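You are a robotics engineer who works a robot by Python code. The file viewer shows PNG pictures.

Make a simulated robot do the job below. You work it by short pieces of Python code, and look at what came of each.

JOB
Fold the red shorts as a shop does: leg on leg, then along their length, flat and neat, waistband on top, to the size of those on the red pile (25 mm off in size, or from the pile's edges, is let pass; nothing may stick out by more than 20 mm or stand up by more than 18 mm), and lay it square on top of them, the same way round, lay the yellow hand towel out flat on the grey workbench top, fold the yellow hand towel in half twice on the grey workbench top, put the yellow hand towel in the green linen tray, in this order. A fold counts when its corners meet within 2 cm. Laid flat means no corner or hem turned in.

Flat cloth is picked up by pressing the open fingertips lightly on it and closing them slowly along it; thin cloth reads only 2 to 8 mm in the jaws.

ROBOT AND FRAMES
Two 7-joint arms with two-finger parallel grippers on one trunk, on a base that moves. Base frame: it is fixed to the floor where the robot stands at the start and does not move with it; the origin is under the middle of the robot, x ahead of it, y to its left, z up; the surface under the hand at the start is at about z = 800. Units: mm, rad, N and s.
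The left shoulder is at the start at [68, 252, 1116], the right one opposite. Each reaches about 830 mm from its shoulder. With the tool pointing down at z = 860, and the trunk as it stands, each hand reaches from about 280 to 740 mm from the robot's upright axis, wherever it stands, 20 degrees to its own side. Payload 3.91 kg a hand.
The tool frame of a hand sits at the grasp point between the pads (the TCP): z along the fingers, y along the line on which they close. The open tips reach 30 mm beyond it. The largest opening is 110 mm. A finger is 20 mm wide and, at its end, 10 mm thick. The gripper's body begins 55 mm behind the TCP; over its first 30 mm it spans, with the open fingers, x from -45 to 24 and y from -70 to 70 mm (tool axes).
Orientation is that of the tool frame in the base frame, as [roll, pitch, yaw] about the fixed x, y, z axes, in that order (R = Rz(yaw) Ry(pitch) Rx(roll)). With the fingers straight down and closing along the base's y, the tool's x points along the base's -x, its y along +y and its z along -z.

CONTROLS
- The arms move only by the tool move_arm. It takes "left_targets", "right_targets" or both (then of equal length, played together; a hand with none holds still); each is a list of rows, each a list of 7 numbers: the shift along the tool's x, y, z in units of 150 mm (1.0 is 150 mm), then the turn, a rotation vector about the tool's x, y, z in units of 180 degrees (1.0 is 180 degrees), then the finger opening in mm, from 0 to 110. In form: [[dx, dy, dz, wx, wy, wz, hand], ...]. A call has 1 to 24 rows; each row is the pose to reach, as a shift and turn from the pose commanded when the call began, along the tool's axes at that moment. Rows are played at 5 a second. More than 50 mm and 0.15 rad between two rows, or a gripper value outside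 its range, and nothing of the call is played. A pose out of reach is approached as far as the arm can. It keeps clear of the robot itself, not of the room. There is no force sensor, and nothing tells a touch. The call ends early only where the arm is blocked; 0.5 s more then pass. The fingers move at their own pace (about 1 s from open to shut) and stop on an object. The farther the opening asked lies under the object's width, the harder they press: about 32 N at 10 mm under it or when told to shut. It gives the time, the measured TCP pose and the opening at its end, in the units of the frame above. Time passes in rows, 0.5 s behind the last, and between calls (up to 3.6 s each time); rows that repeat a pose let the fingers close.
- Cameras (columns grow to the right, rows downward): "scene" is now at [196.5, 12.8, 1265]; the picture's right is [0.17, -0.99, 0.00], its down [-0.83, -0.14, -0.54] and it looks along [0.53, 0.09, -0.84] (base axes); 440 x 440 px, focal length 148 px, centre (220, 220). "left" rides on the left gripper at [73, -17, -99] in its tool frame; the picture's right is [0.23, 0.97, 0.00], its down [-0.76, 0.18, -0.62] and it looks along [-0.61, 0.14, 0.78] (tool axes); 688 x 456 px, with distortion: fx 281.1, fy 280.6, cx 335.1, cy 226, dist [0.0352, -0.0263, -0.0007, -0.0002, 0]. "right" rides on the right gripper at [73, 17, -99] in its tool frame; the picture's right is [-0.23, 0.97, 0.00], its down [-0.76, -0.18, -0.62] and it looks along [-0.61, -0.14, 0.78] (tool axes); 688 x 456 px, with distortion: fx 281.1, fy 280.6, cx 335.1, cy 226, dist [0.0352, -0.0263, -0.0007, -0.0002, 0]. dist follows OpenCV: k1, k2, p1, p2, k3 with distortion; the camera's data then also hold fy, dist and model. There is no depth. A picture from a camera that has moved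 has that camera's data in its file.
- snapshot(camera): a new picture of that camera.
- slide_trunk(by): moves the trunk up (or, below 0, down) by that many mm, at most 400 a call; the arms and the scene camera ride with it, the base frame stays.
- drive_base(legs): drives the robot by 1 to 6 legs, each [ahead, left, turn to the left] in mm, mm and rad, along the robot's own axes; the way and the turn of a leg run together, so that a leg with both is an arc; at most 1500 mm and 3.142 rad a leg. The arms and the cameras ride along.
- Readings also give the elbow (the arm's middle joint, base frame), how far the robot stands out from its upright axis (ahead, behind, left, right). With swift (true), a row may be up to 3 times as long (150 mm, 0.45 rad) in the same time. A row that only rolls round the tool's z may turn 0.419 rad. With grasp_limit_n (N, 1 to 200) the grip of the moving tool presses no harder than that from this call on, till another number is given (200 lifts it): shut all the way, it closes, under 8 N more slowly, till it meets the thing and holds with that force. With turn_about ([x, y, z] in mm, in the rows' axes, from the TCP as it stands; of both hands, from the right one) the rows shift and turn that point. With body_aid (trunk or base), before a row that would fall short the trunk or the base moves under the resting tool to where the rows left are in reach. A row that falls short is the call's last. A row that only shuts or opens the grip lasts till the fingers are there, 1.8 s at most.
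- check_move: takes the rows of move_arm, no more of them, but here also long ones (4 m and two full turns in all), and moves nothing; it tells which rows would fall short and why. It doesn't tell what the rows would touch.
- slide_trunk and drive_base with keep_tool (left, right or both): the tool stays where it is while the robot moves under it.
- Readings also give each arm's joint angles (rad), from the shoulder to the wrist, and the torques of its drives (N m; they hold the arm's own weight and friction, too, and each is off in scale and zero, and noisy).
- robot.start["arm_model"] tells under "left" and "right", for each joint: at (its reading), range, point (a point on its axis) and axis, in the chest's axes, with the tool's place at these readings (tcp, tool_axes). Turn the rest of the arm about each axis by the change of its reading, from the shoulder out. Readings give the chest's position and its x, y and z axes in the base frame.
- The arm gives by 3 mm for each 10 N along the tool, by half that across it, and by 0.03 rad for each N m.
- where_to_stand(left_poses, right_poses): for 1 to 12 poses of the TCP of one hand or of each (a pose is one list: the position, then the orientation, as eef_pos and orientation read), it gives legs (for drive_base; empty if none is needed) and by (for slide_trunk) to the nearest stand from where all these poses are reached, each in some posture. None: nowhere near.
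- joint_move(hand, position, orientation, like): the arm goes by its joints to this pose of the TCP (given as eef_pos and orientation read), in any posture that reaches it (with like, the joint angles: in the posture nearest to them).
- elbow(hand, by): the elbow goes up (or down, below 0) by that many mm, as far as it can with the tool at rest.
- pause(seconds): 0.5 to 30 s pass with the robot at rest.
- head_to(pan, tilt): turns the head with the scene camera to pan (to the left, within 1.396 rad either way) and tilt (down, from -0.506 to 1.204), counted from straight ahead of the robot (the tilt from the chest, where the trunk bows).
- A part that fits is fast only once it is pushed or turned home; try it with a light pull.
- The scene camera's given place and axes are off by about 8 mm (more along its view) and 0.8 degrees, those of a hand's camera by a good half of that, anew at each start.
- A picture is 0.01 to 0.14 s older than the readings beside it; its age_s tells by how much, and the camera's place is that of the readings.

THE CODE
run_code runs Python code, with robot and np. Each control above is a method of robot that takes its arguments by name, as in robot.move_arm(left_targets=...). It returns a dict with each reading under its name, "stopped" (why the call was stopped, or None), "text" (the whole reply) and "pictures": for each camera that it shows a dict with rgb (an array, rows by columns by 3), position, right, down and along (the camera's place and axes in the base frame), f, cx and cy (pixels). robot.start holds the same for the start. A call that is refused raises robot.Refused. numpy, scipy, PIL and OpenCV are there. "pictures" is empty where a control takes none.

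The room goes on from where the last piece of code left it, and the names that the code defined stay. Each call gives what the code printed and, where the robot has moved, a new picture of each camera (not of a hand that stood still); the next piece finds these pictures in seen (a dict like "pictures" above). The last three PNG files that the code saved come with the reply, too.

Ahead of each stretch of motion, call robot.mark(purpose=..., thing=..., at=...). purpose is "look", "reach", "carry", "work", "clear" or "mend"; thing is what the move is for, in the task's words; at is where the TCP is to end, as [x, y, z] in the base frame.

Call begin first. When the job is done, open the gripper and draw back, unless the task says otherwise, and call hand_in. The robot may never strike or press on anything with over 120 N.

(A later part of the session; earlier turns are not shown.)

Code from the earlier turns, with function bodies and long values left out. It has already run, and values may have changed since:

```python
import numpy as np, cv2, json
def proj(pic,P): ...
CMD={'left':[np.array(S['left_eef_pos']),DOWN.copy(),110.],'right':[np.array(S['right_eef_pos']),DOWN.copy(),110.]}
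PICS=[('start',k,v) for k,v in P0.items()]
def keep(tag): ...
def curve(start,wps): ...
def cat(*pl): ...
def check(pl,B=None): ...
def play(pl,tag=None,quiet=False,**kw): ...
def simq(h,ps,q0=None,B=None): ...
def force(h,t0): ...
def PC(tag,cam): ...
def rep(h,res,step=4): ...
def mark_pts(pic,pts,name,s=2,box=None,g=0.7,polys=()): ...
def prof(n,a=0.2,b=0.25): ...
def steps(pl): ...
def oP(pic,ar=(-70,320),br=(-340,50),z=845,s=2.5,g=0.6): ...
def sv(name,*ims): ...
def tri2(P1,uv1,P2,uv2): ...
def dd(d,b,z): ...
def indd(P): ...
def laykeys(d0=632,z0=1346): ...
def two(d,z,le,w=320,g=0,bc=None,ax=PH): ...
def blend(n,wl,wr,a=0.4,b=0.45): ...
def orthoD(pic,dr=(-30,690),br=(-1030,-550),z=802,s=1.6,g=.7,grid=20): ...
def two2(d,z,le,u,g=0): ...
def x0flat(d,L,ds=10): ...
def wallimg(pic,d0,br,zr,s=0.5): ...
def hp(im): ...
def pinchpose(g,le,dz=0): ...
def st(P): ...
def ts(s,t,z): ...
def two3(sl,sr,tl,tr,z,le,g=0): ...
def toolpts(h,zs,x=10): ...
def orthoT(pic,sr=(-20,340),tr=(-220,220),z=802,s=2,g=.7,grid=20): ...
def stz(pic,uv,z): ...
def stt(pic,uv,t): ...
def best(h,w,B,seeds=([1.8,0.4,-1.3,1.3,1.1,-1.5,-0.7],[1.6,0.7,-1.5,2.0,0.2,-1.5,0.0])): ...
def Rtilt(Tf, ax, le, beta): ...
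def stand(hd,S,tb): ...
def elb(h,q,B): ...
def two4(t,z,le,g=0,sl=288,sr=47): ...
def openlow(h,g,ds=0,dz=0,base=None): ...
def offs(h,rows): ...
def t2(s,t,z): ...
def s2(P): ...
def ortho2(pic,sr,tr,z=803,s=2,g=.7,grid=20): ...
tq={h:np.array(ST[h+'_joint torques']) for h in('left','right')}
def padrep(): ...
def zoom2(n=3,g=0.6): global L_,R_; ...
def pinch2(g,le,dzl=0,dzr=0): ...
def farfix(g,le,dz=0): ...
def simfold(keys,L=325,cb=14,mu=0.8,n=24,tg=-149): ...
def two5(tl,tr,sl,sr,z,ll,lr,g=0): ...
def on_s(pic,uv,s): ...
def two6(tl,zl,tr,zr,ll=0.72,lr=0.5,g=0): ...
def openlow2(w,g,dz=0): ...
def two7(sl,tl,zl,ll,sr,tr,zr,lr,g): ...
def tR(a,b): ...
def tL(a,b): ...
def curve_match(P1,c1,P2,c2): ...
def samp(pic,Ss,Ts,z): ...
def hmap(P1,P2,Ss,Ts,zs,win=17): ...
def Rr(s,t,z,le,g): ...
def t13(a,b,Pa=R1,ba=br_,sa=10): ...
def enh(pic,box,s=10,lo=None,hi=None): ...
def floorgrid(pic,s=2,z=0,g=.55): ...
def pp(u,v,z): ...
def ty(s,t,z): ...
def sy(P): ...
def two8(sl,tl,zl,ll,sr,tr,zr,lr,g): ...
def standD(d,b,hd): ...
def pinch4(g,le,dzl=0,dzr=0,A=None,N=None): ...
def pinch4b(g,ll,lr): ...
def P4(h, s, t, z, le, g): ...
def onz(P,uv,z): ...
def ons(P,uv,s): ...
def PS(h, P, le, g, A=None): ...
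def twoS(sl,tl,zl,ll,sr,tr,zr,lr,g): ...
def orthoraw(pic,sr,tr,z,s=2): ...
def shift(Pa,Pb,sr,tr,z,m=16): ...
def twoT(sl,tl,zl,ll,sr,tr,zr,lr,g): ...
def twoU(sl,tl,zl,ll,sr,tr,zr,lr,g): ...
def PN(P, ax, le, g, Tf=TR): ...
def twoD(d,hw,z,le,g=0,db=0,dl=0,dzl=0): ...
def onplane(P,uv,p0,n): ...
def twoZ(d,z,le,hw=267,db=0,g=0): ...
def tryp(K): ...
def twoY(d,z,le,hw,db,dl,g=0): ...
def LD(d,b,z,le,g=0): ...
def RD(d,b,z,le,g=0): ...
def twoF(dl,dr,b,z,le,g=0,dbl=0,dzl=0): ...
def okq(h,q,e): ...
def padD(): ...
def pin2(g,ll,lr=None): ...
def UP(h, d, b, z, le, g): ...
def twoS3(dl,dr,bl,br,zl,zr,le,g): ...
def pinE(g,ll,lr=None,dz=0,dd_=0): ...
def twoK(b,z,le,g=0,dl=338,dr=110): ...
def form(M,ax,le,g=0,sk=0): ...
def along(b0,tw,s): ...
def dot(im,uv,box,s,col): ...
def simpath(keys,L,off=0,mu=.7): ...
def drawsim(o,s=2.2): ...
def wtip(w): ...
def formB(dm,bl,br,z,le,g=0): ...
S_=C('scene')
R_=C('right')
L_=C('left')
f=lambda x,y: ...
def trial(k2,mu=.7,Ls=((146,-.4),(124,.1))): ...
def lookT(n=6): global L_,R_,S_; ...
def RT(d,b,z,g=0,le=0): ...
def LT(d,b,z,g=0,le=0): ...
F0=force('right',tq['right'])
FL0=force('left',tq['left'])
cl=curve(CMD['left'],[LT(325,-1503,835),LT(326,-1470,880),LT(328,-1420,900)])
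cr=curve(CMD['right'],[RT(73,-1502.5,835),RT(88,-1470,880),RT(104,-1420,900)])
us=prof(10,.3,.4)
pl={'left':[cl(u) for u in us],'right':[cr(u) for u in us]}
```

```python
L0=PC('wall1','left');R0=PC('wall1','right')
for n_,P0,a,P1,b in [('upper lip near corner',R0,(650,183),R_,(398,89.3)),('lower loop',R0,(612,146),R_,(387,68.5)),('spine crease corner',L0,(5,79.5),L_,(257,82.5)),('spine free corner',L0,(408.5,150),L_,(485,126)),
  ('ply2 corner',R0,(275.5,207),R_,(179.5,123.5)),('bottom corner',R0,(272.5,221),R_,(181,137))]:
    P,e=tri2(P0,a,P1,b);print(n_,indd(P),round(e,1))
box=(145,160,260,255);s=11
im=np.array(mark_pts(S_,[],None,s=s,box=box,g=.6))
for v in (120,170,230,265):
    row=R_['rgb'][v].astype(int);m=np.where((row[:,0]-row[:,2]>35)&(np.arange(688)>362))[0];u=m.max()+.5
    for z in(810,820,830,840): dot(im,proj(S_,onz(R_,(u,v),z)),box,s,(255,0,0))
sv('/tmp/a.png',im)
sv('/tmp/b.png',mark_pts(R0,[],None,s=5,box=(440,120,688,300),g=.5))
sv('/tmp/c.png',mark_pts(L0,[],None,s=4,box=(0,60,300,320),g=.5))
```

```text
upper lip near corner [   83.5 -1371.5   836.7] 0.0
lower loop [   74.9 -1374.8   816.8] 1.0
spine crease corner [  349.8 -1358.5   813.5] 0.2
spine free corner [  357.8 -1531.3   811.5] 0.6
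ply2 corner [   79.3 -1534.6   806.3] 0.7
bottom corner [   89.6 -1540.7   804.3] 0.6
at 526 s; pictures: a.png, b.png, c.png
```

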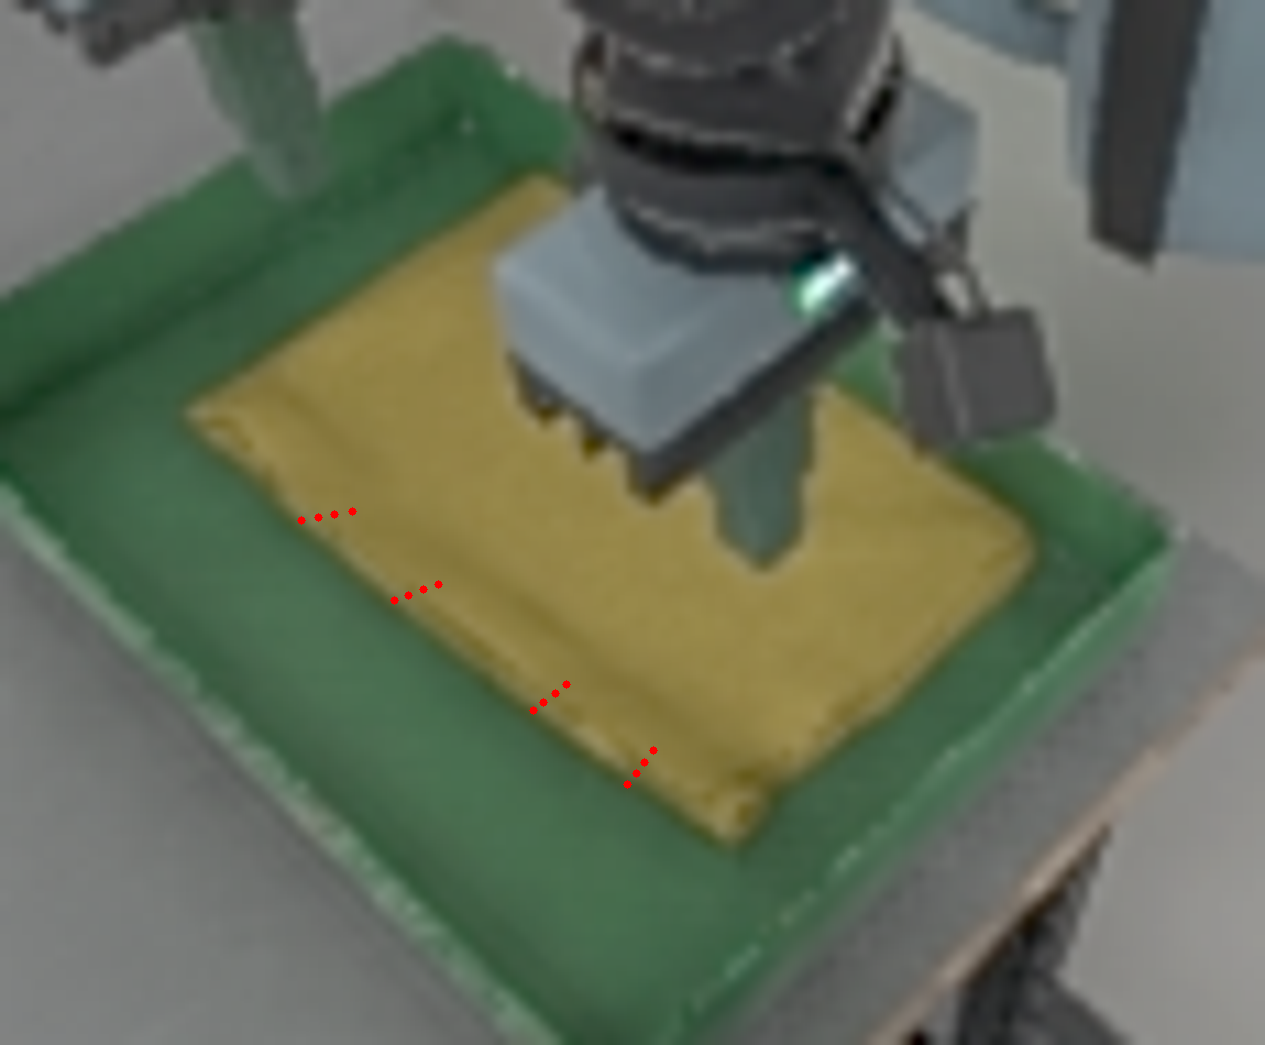

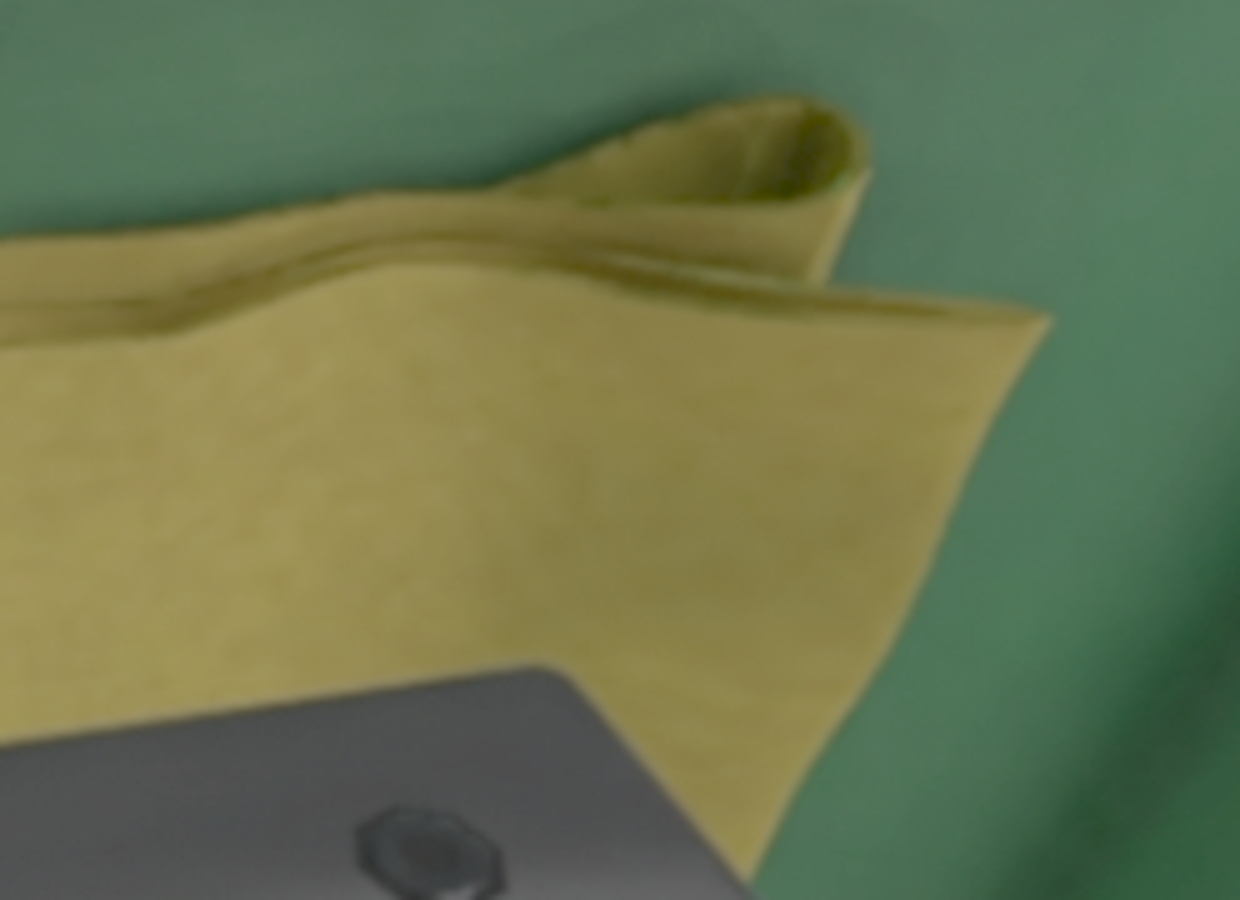

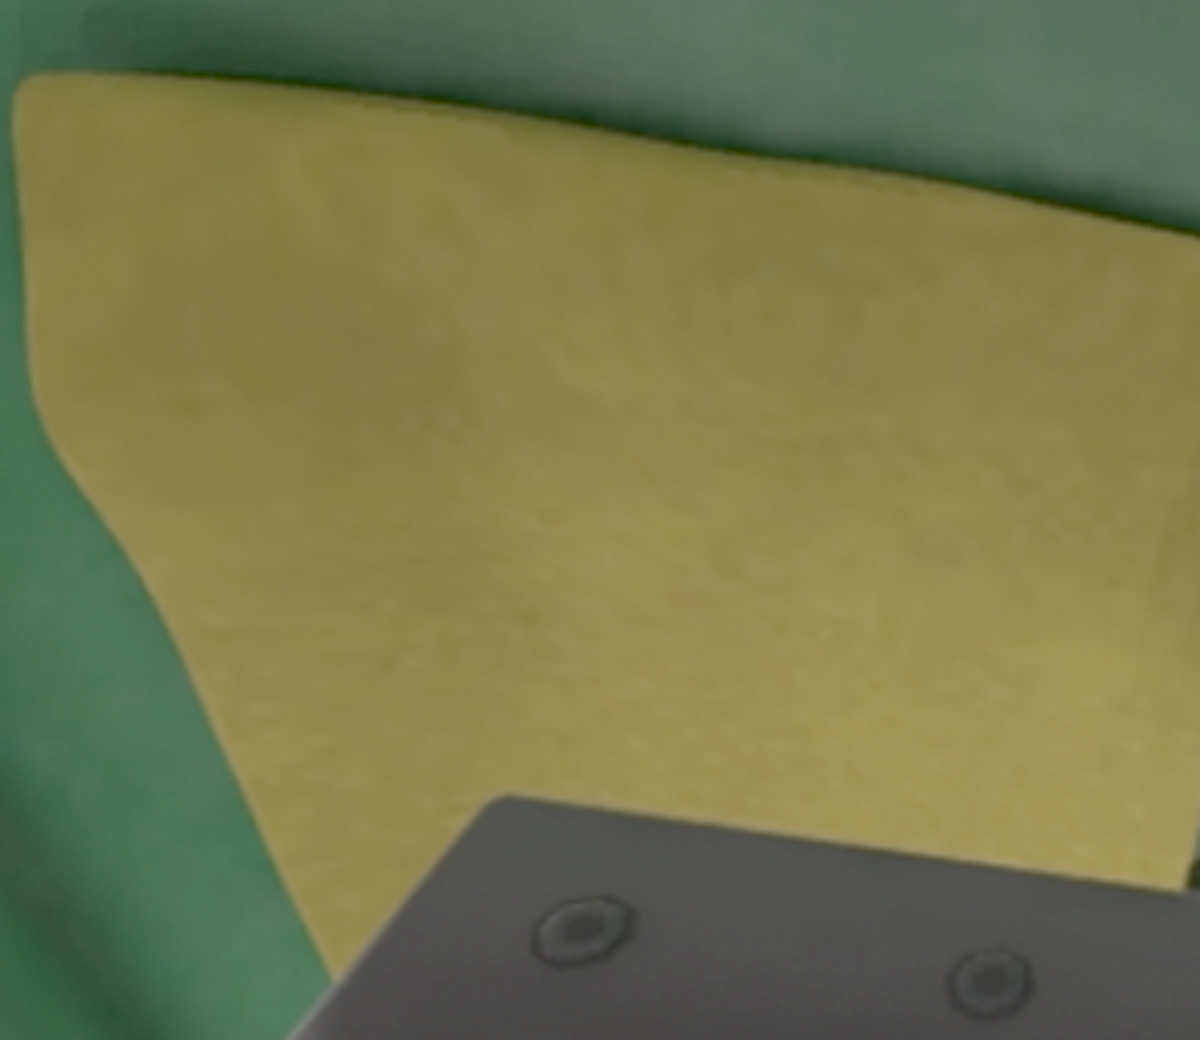

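```python
cl=curve(CMD['left'],[LT(272,-1378,860),LT(262,-1370,835),LT(262,-1370,806.5)])
cr=curve(CMD['right'],[RT(92,-1388,862),RT(89,-1382,840),RT(89,-1382,806.5)])
us=prof(10,.3,.5)
pl={'left':[cl(u) for u in us],'right':[cr(u) for u in us]}
steps(pl);check(pl)
for h in pl: rep(h,simq(h,pl[h]))
cl=curve(pl['left'][-1],[LT(264,-1370,836),LT(292,-1370,852),LT(320,-1370,836),LT(322,-1370,806.5)])
cr=curve(pl['right'][-1],[RT(91,-1382,836),RT(122,-1379,852),RT(153,-1376,836),RT(155,-1376,806.5)])
us=prof(10,.25,.45)
plb={'left':[cl(u) for u in us],'right':[cr(u) for u in us]}
check(cat(pl,plb))
```

```text
left rows 10 max step 19.6 mm 0.000 rad
right rows 10 max step 15.1 mm 0.000 rad
rows 10 | every row is in reach
left maxerr 0.0 minmargin [0.92 1.13 0.86 0.73 1.28 0.48 1.58] maxstep 0.08 end [ 1.9   0.8  -1.7   1.76  1.43 -1.36 -1.19]
right maxerr 0.0 minmargin [0.93 0.37 0.84 0.96 1.3  0.47 2.39] maxstep 0.03 end [ 1.89 -0.03 -1.73  1.52  1.43 -1.41  0.6 ]
rows 20 | every row is in reach
at 526 s; pictures: scene
```

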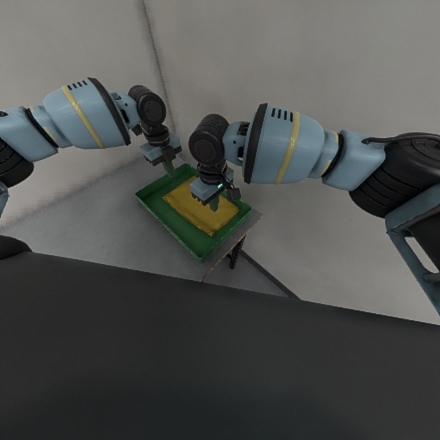

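```python
FL0=force('left',tq['left']);F0=force('right',tq['right'])
robot.mark(purpose='work',thing='yellow hand towel',at=[float(x) for x in pl['right'][-1][0]])
r=play(pl)
padD();print('dF',(force('left',tq['left'])-FL0).round(1),(force('right',tq['right'])-F0).round(1))
lookT(6);keep('pat1')
sv('/tmp/a.png',mark_pts(R_,[],None,s=3.5,box=(40,90,440,290),g=.55))
sv('/tmp/b.png',mark_pts(L_,[],None,s=3,box=(230,0,688,300),g=.55))
```

```text
t 528.7 stopped None
left pos [ 618.3 -867.3  837.7] err [-1.2 -0.5  1.2] gap 0.0 q [1.9, 0.8, -1.69, 1.76, 1.43, -1.37, -1.18]
right pos [ 448.5 -894.4  839.4] err [0.2 0.3 2.9] gap 0.1 q [1.9, -0.02, -1.72, 1.53, 1.43, -1.42, 0.59]
left [[260.7, -1370.5, 807.7], [260.7, -1370.5, 807.7]] [-1.8 -0.7 -4.6] gap 0.0 [-0.  0.  0.]
right [[89.3, -1381.6, 809.4], [89.3, -1381.7, 809.4]] [ 0.1 -1.1 -1.6] gap 0.1 [ 0.   -0.    0.01]
dF [ 0.6 -1.   5.6] [ 1.  -2.5  2.7]
at 529 s; pictures: scene, right, left, a.png, b.png
```

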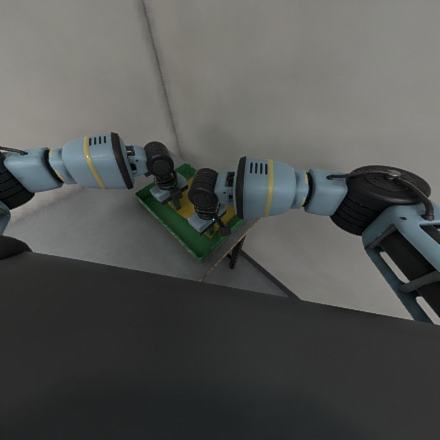

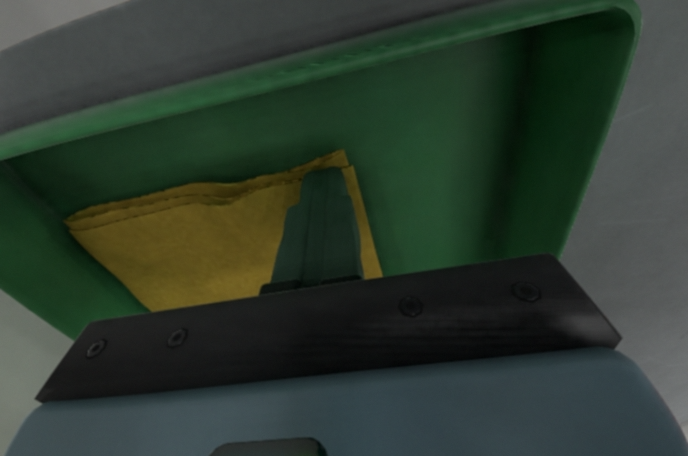

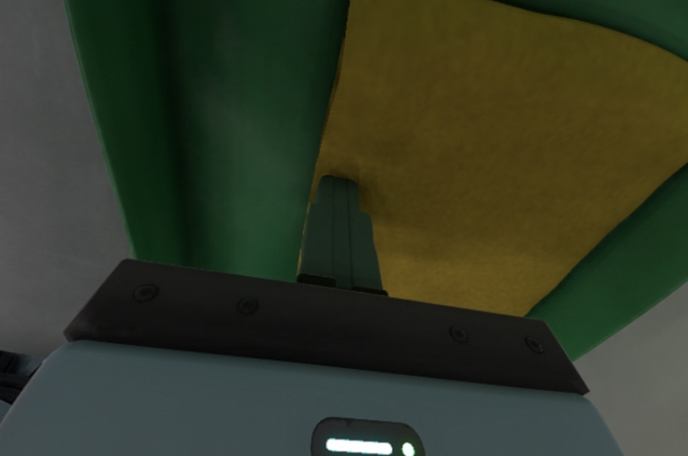

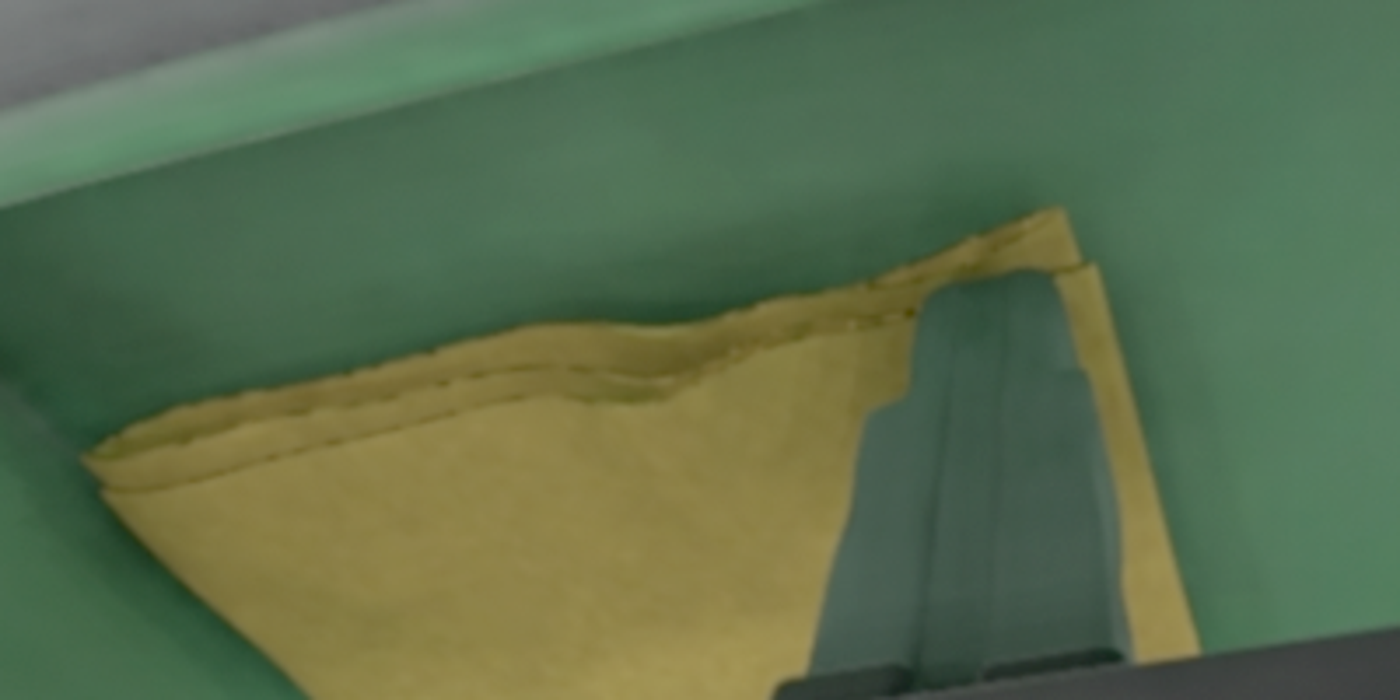

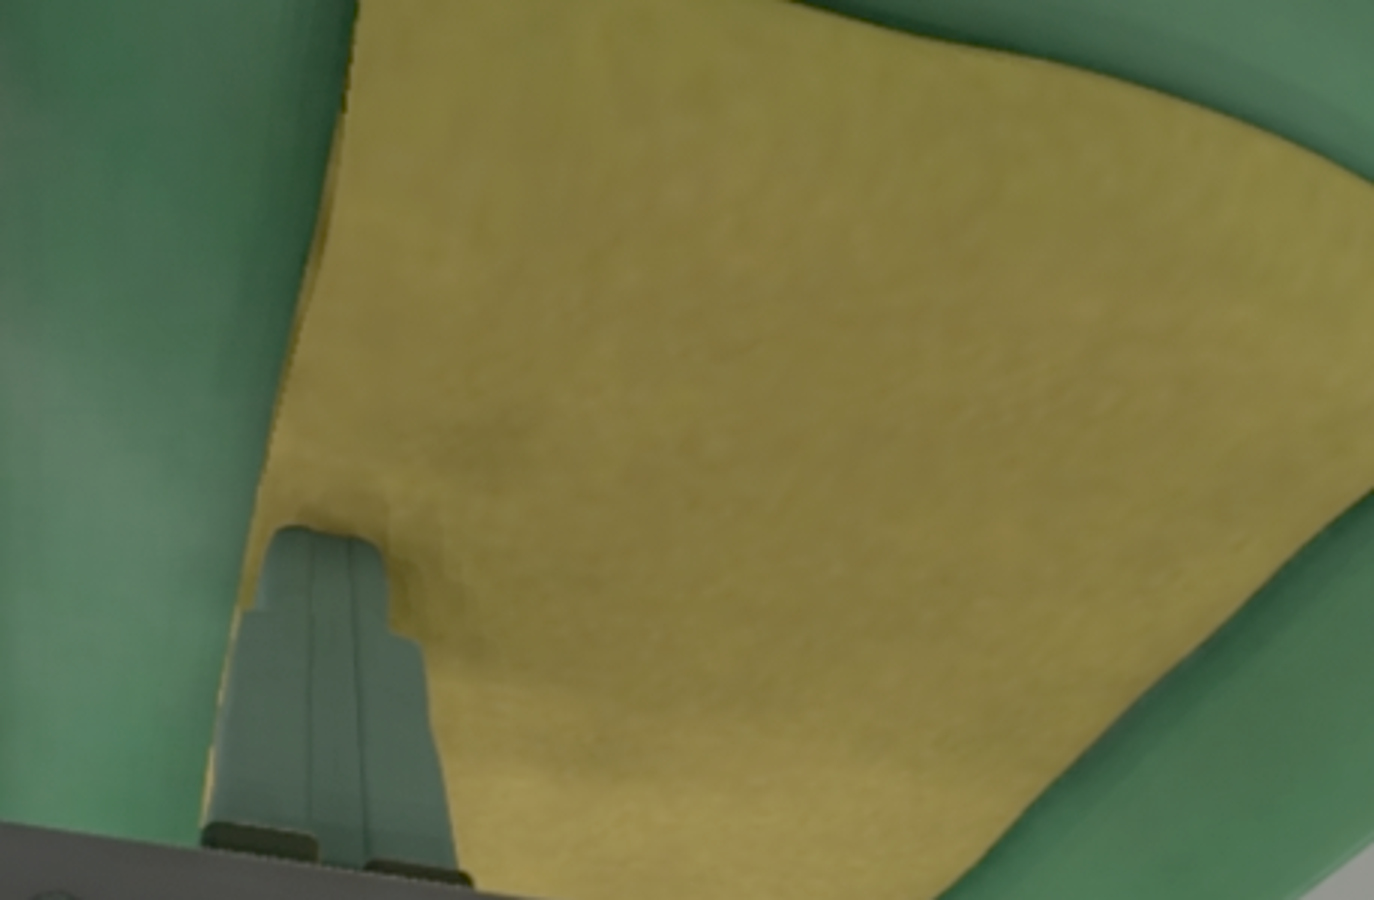

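```python
steps(plb)
robot.mark(purpose='work',thing='yellow hand towel',at=[float(x) for x in plb['right'][-1][0]])
r=play(plb)
padD();print('dF',(force('left',tq['left'])-FL0).round(1),(force('right',tq['right'])-F0).round(1))
lookT(6);keep('pat2')
sv('/tmp/a.png',mark_pts(R_,[],None,s=3,box=(0,0,440,290),g=.55))
sv('/tmp/b.png',mark_pts(L_,[],None,s=3,box=(230,60,688,310),g=.55))
```

```text
left rows 10 max step 19.2 mm 0.000 rad
right rows 10 max step 20.3 mm 0.000 rad
t 531.0 stopped None
left pos [ 678.3 -862.2  838.3] err [-0.9 -1.   1.8] gap 0.0 q [1.89, 0.83, -1.67, 1.6, 1.46, -1.36, -1.38]
right pos [ 513.6 -882.3  837.6] err [0.1 0.3 1.1] gap 0.1 q [1.88, -0.22, -1.71, 1.18, 1.46, -1.41, 0.43]
left [[321.0, -1371.0, 808.3], [321.0, -1371.0, 808.3]] [-1.4 -1.6 -3.2] gap 0.0 [-0.   -0.    0.01]
right [[155.2, -1375.6, 807.6], [155.2, -1375.7, 807.6]] [-1.5 -1.3  2.4] gap 0.1 [ 0.   -0.    0.01]
dF [ 1.1 -2.   7. ] [-0.7 -2.8  6.8]
at 531 s; pictures: scene, right, left, a.png, b.png
```

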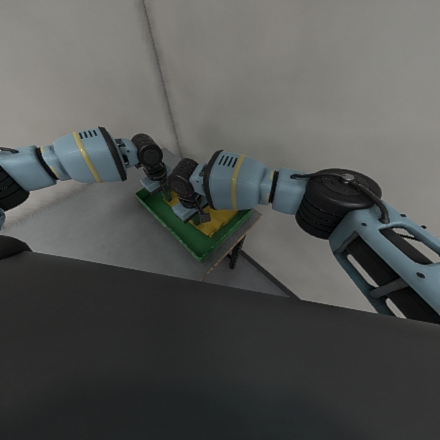

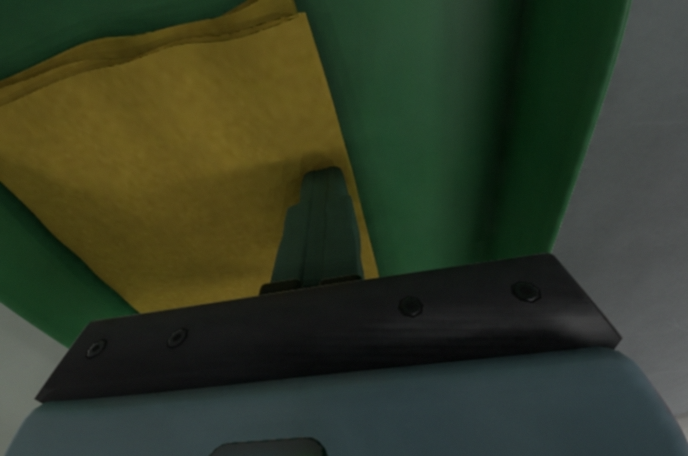

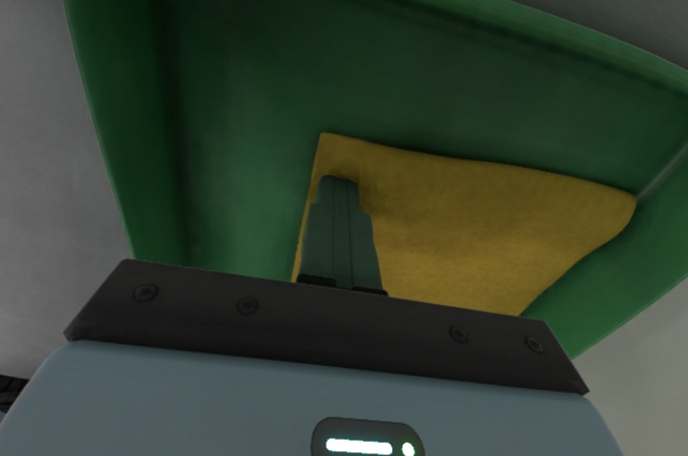

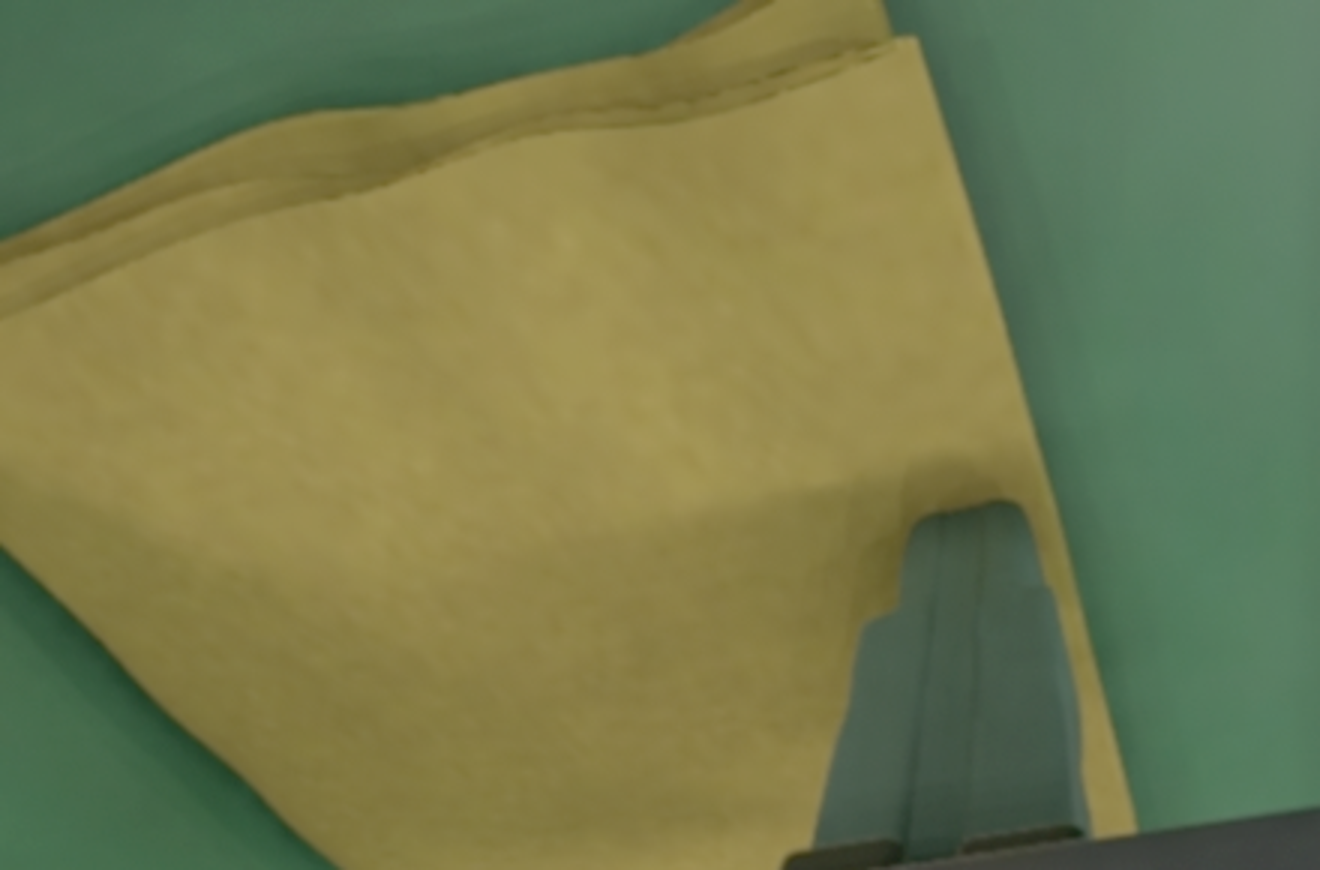

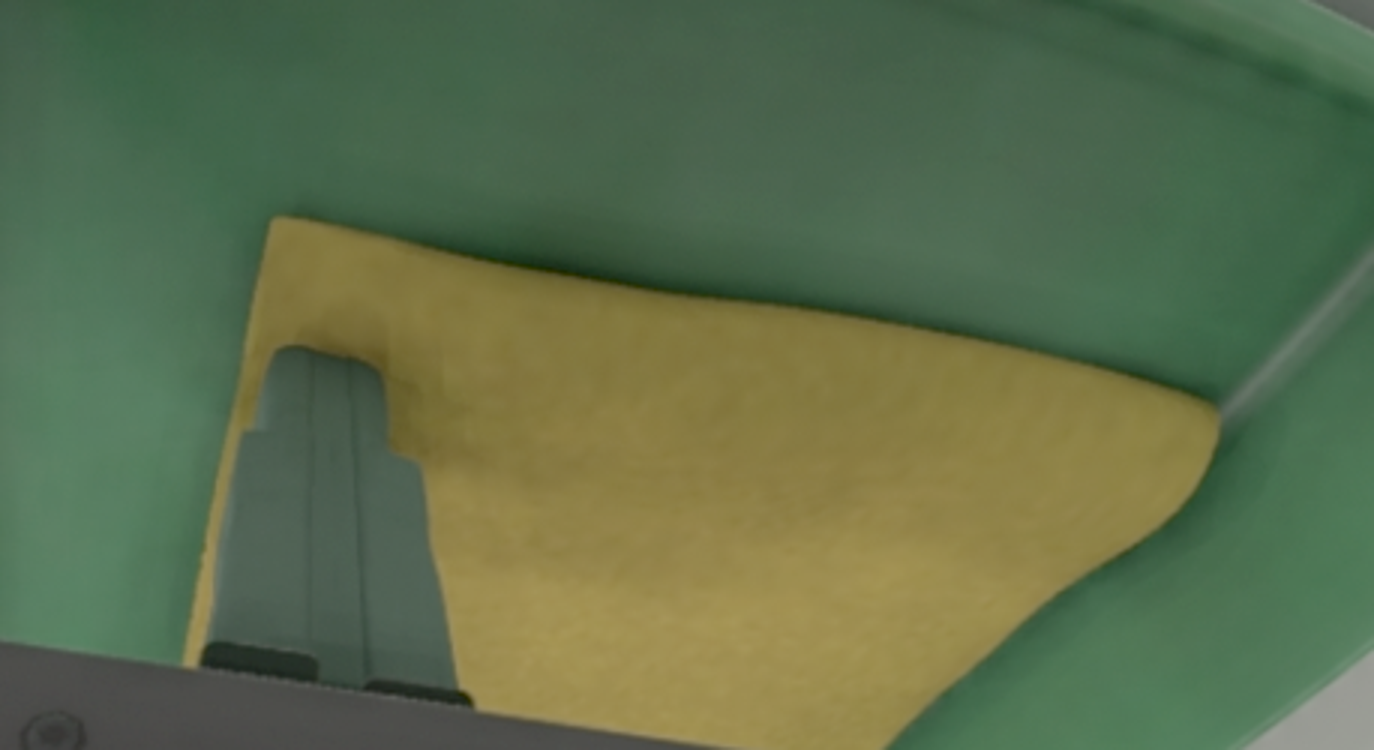

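```python
cl=curve(CMD['left'],[LT(322,-1370,850,0),LT(322,-1368,920,45),LT(318,-1350,995,80)])
cr=curve(CMD['right'],[RT(153,-1376,850,0),RT(128,-1385,920,45),RT(92,-1395,995,80)])
us=prof(11,.3,.4)
pl={'left':[cl(u) for u in us],'right':[cr(u) for u in us]}
steps(pl);check(pl)
for h in pl: rep(h,simq(h,pl[h]))
```

```text
left rows 11 max step 23.3 mm 0.000 rad
right rows 11 max step 25.1 mm 0.000 rad
rows 11 | every row is in reach
left maxerr 0.0 minmargin [0.77 1.24 0.9  0.81 1.18 0.3  1.62] maxstep 0.04 end [ 2.19  0.9  -1.54  1.7   1.68 -1.71 -1.36]
right maxerr 0.0 minmargin [0.8  0.18 0.86 0.99 1.17 0.33 2.44] maxstep 0.06 end [ 2.17 -0.01 -1.47  1.52  1.69 -1.68  0.56]
at 531 s; pictures: scene
```

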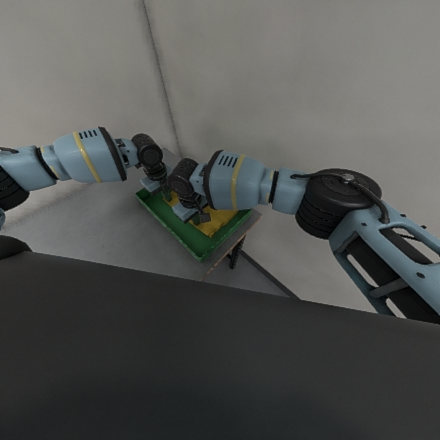

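```python
robot.mark(purpose='clear',thing='yellow hand towel',at=[float(x) for x in pl['right'][-1][0]])
r=play(pl)
padD()
lookT(12);keep('fin')
sv('/tmp/a.png',orthoD(R_,dr=(10,430),br=(-1570,-1270),z=810,s=2.6,g=.6,grid=20),orthoD(L_,dr=(10,430),br=(-1570,-1270),z=810,s=2.6,g=.6,grid=20))
sv('/tmp/b.png',orthoD(R_,dr=(55,135),br=(-1555,-1345),z=808,s=7,g=.5,grid=10))
sv('/tmp/c.png',mark_pts(S_,[],None,s=9,box=(125,150,270,275),g=.6))
```

```text
t 533.9 stopped None
left pos [ 672.5 -840.8 1026.1] err [-0.9  0.9  1.1] gap 79.6 q [2.17, 0.9, -1.52, 1.7, 1.68, -1.71, -1.36]
right pos [ 453.5 -907.7 1025.3] err [ 1.  -0.3  0.3] gap 79.9 q [2.14, -0.0, -1.46, 1.52, 1.67, -1.69, 0.55]
left [[317.0, -1388.9, 996.2], [317.2, -1309.3, 996.0]] [-2.6  2.7 -6.6] gap 79.6 [-0.  0. -0.]
right [[92.8, -1355.4, 995.4], [93.3, -1435.3, 995.2]] [-2.9  1.6 -4. ] gap 79.9 [ 0.   -0.    0.01]
at 534 s; pictures: scene, right, left, a.png, b.png, c.png
```

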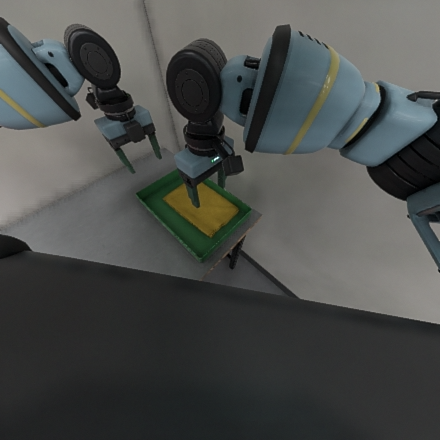

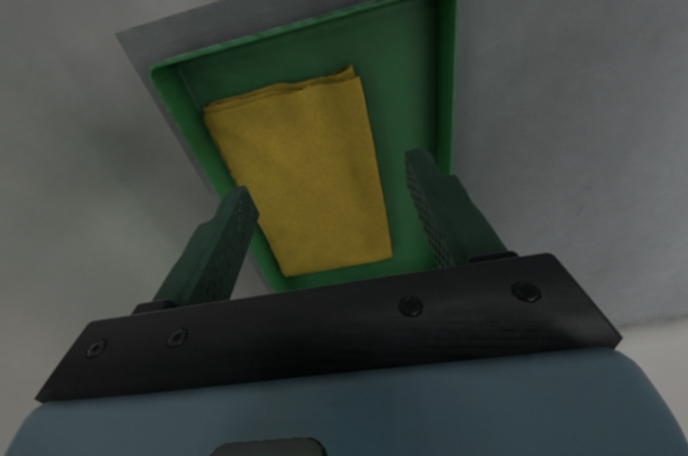

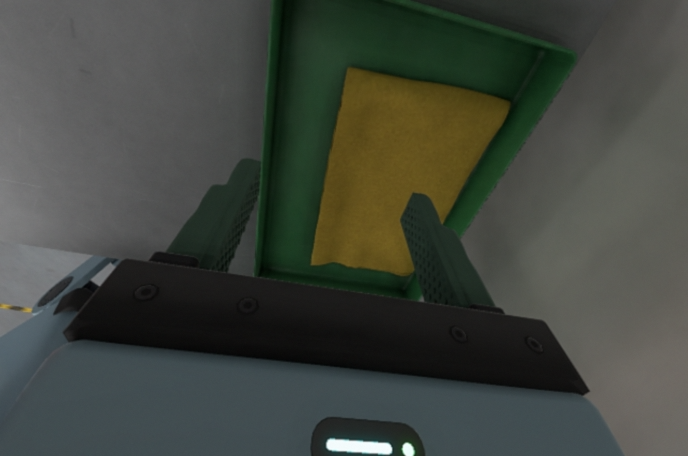

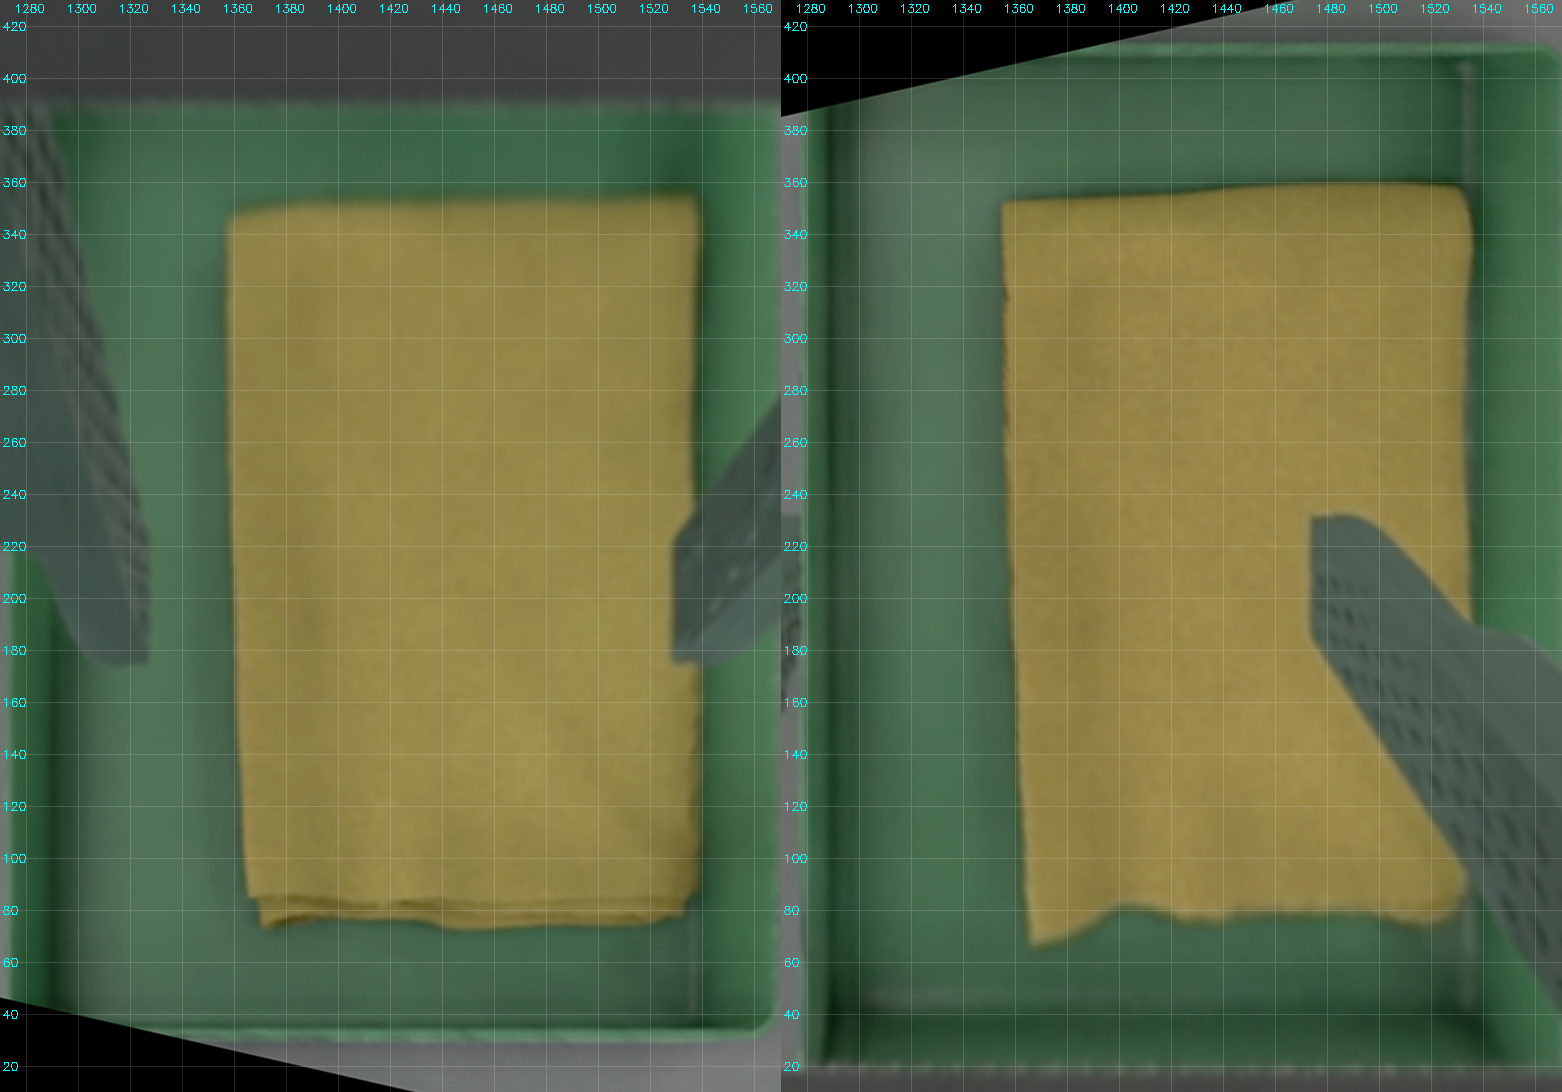

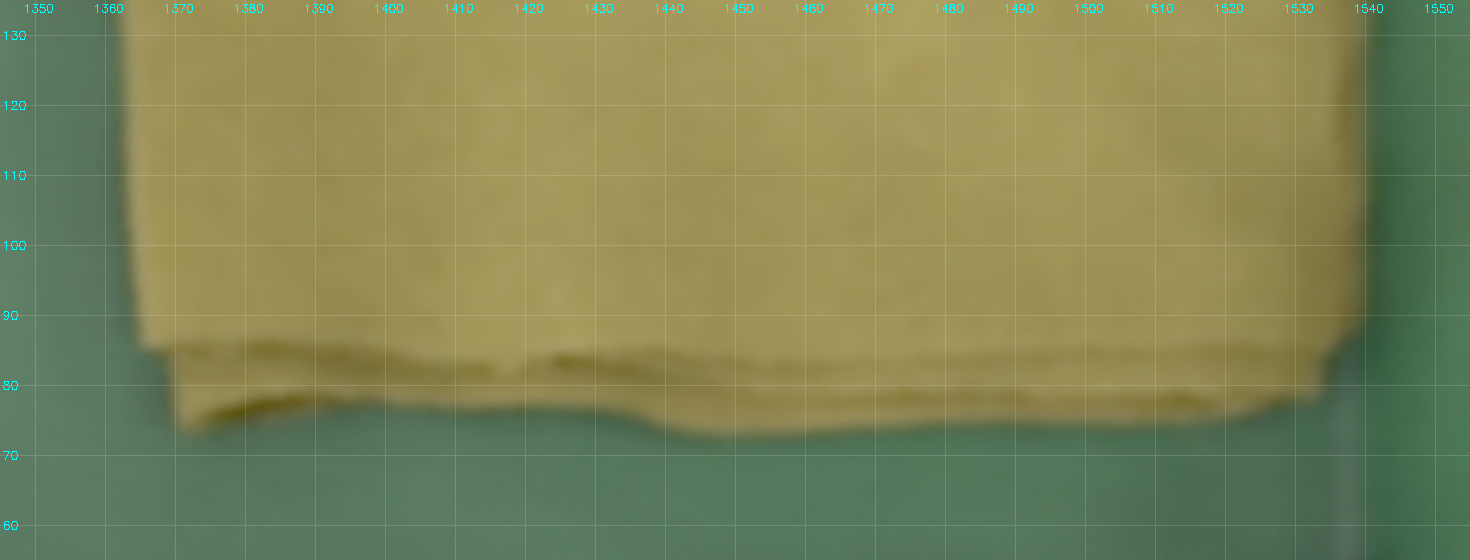

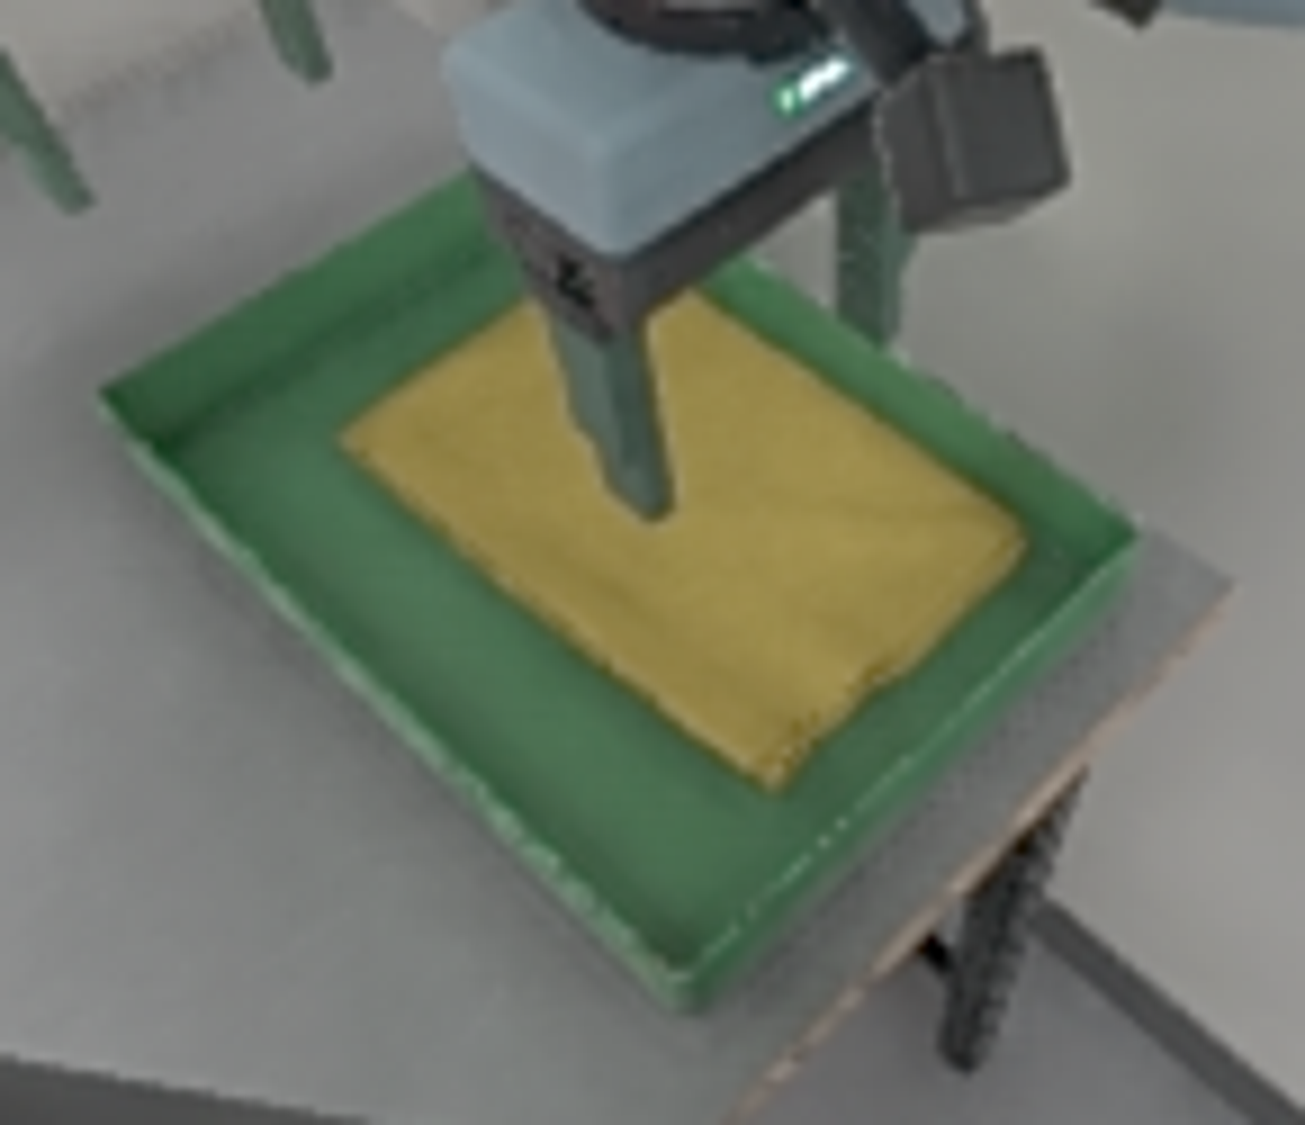

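```python
Pc=dd(150,-145,840)
out=[]
for i,(tag,cam,pic) in enumerate(PICS):
    if cam!='scene': continue
    try:
        uv=proj(pic,Pc)
        if not(15<uv[0]<425 and 15<uv[1]<425) or (Pc-np.array(pic['position']))@np.array(pic['along'])<0: continue
        a=pic['rgb'].astype(int);m=(a[...,0]>1.6*a[...,1])&(a[...,0]>60)
        out.append((i,tag,int(m.sum()),uv.round()))
    except Exception as e: pass
print(len(PICS),out[-12:])
a=PC('hang1','scene');sv('/tmp/a.png',mark_pts(a,[],None,s=8,box=(0,180,100,270),g=.7))
```

```text
408 [(261, 'p4c', 424, array([ 35., 344.])), (264, 'p4d', 424, array([ 35., 344.])), (267, 'p4d', 413, array([ 35., 345.])), (270, 'p4e', 413, array([ 35., 345.])), (273, 'p4f', 406, array([ 35., 345.])), (324, 'hq2', 3610, array([ 45., 200.])), (327, 'z1', 365, array([ 44., 200.])), (330, 'z2', 1543, array([ 44., 200.])), (333, 'z3', 2297, array([ 45., 200.])), (336, 'f0', 4222, array([ 18., 263.])), (339, 'f2', 3369, array([ 18., 263.])), (342, 'f3', 3219, array([ 18., 263.]))]
at 534 s; pictures: a.png
```

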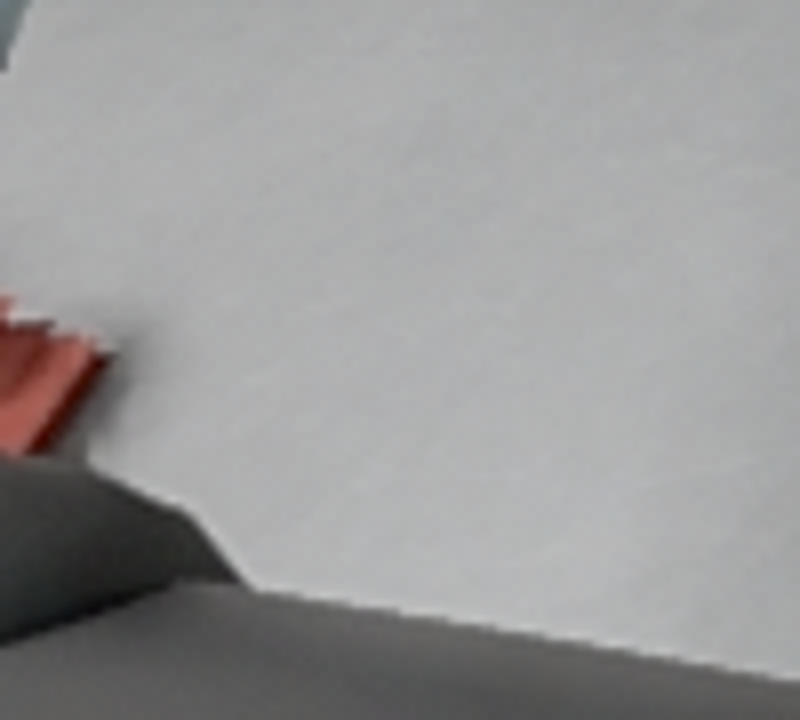

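```python
red=[]
for i,(tag,cam,pic) in enumerate(PICS):
    if cam!='scene' and cam!='left' and cam!='right': continue
    a=pic['rgb'].astype(int);m=(a[...,0]>1.6*a[...,1])&(a[...,0]>60)
    if m.sum()>1500: red.append((i,tag,cam,int(m.sum())))
print(red[-40:])
ims=[]
for t in('hq2','f0','f3','hang1'):
    ims.append(oP(PC(t,'scene'),s=1.2))
sv('/tmp/a.png',*ims)
```

```text
[(137, 'tow1', 'left', 2105), (138, 'tow2', 'scene', 8784), (139, 'tow2', 'right', 19727), (140, 'tow2', 'left', 4174), (141, 'tow3', 'scene', 8851), (142, 'tow3', 'right', 19776), (144, 'tow4', 'scene', 8924), (145, 'tow4', 'right', 19763), (147, 'tow5', 'scene', 8919), (148, 'tow5', 'right', 19881), (150, 'tow6', 'scene', 8863), (151, 'tow6', 'right', 19780), (153, 'tow7', 'scene', 8892), (154, 'tow7', 'right', 19744), (156, 'tow8', 'scene', 8903), (157, 'tow8', 'right', 19784), (159, 'tow9', 'scene', 8898), (160, 'tow9', 'right', 19755), (162, 'hangT', 'scene', 8846), (163, 'hangT', 'right', 19756), (165, 'hangT2', 'scene', 8842), (166, 'hangT2', 'right', 19754), (168, 'preB', 'scene', 8711), (171, 'hang2', 'scene', 8754), (174, 'hang3', 'scene', 4872), (175, 'hang3', 'right', 3938), (177, 'mid', 'scene', 4870), (180, 'mid2', 'scene', 2674), (183, 'flat', 'scene', 2665), (186, 'pre1', 'scene', 2409), (189, 'f1mid', 'scene', 2233), (195, 'f1end', 'scene', 2770), (198, 'f1end2', 'scene', 2768), (201, 'f1done', 'scene', 2764), (324, 'hq2', 'scene', 3610), (330, 'z2', 'scene', 1543), (333, 'z3', 'scene', 2297), (336, 'f0', 'scene', 4222), (339, 'f2', 'scene', 3369), (342, 'f3', 'scene', 3219)]
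at 534 s; pictures: a.png
```

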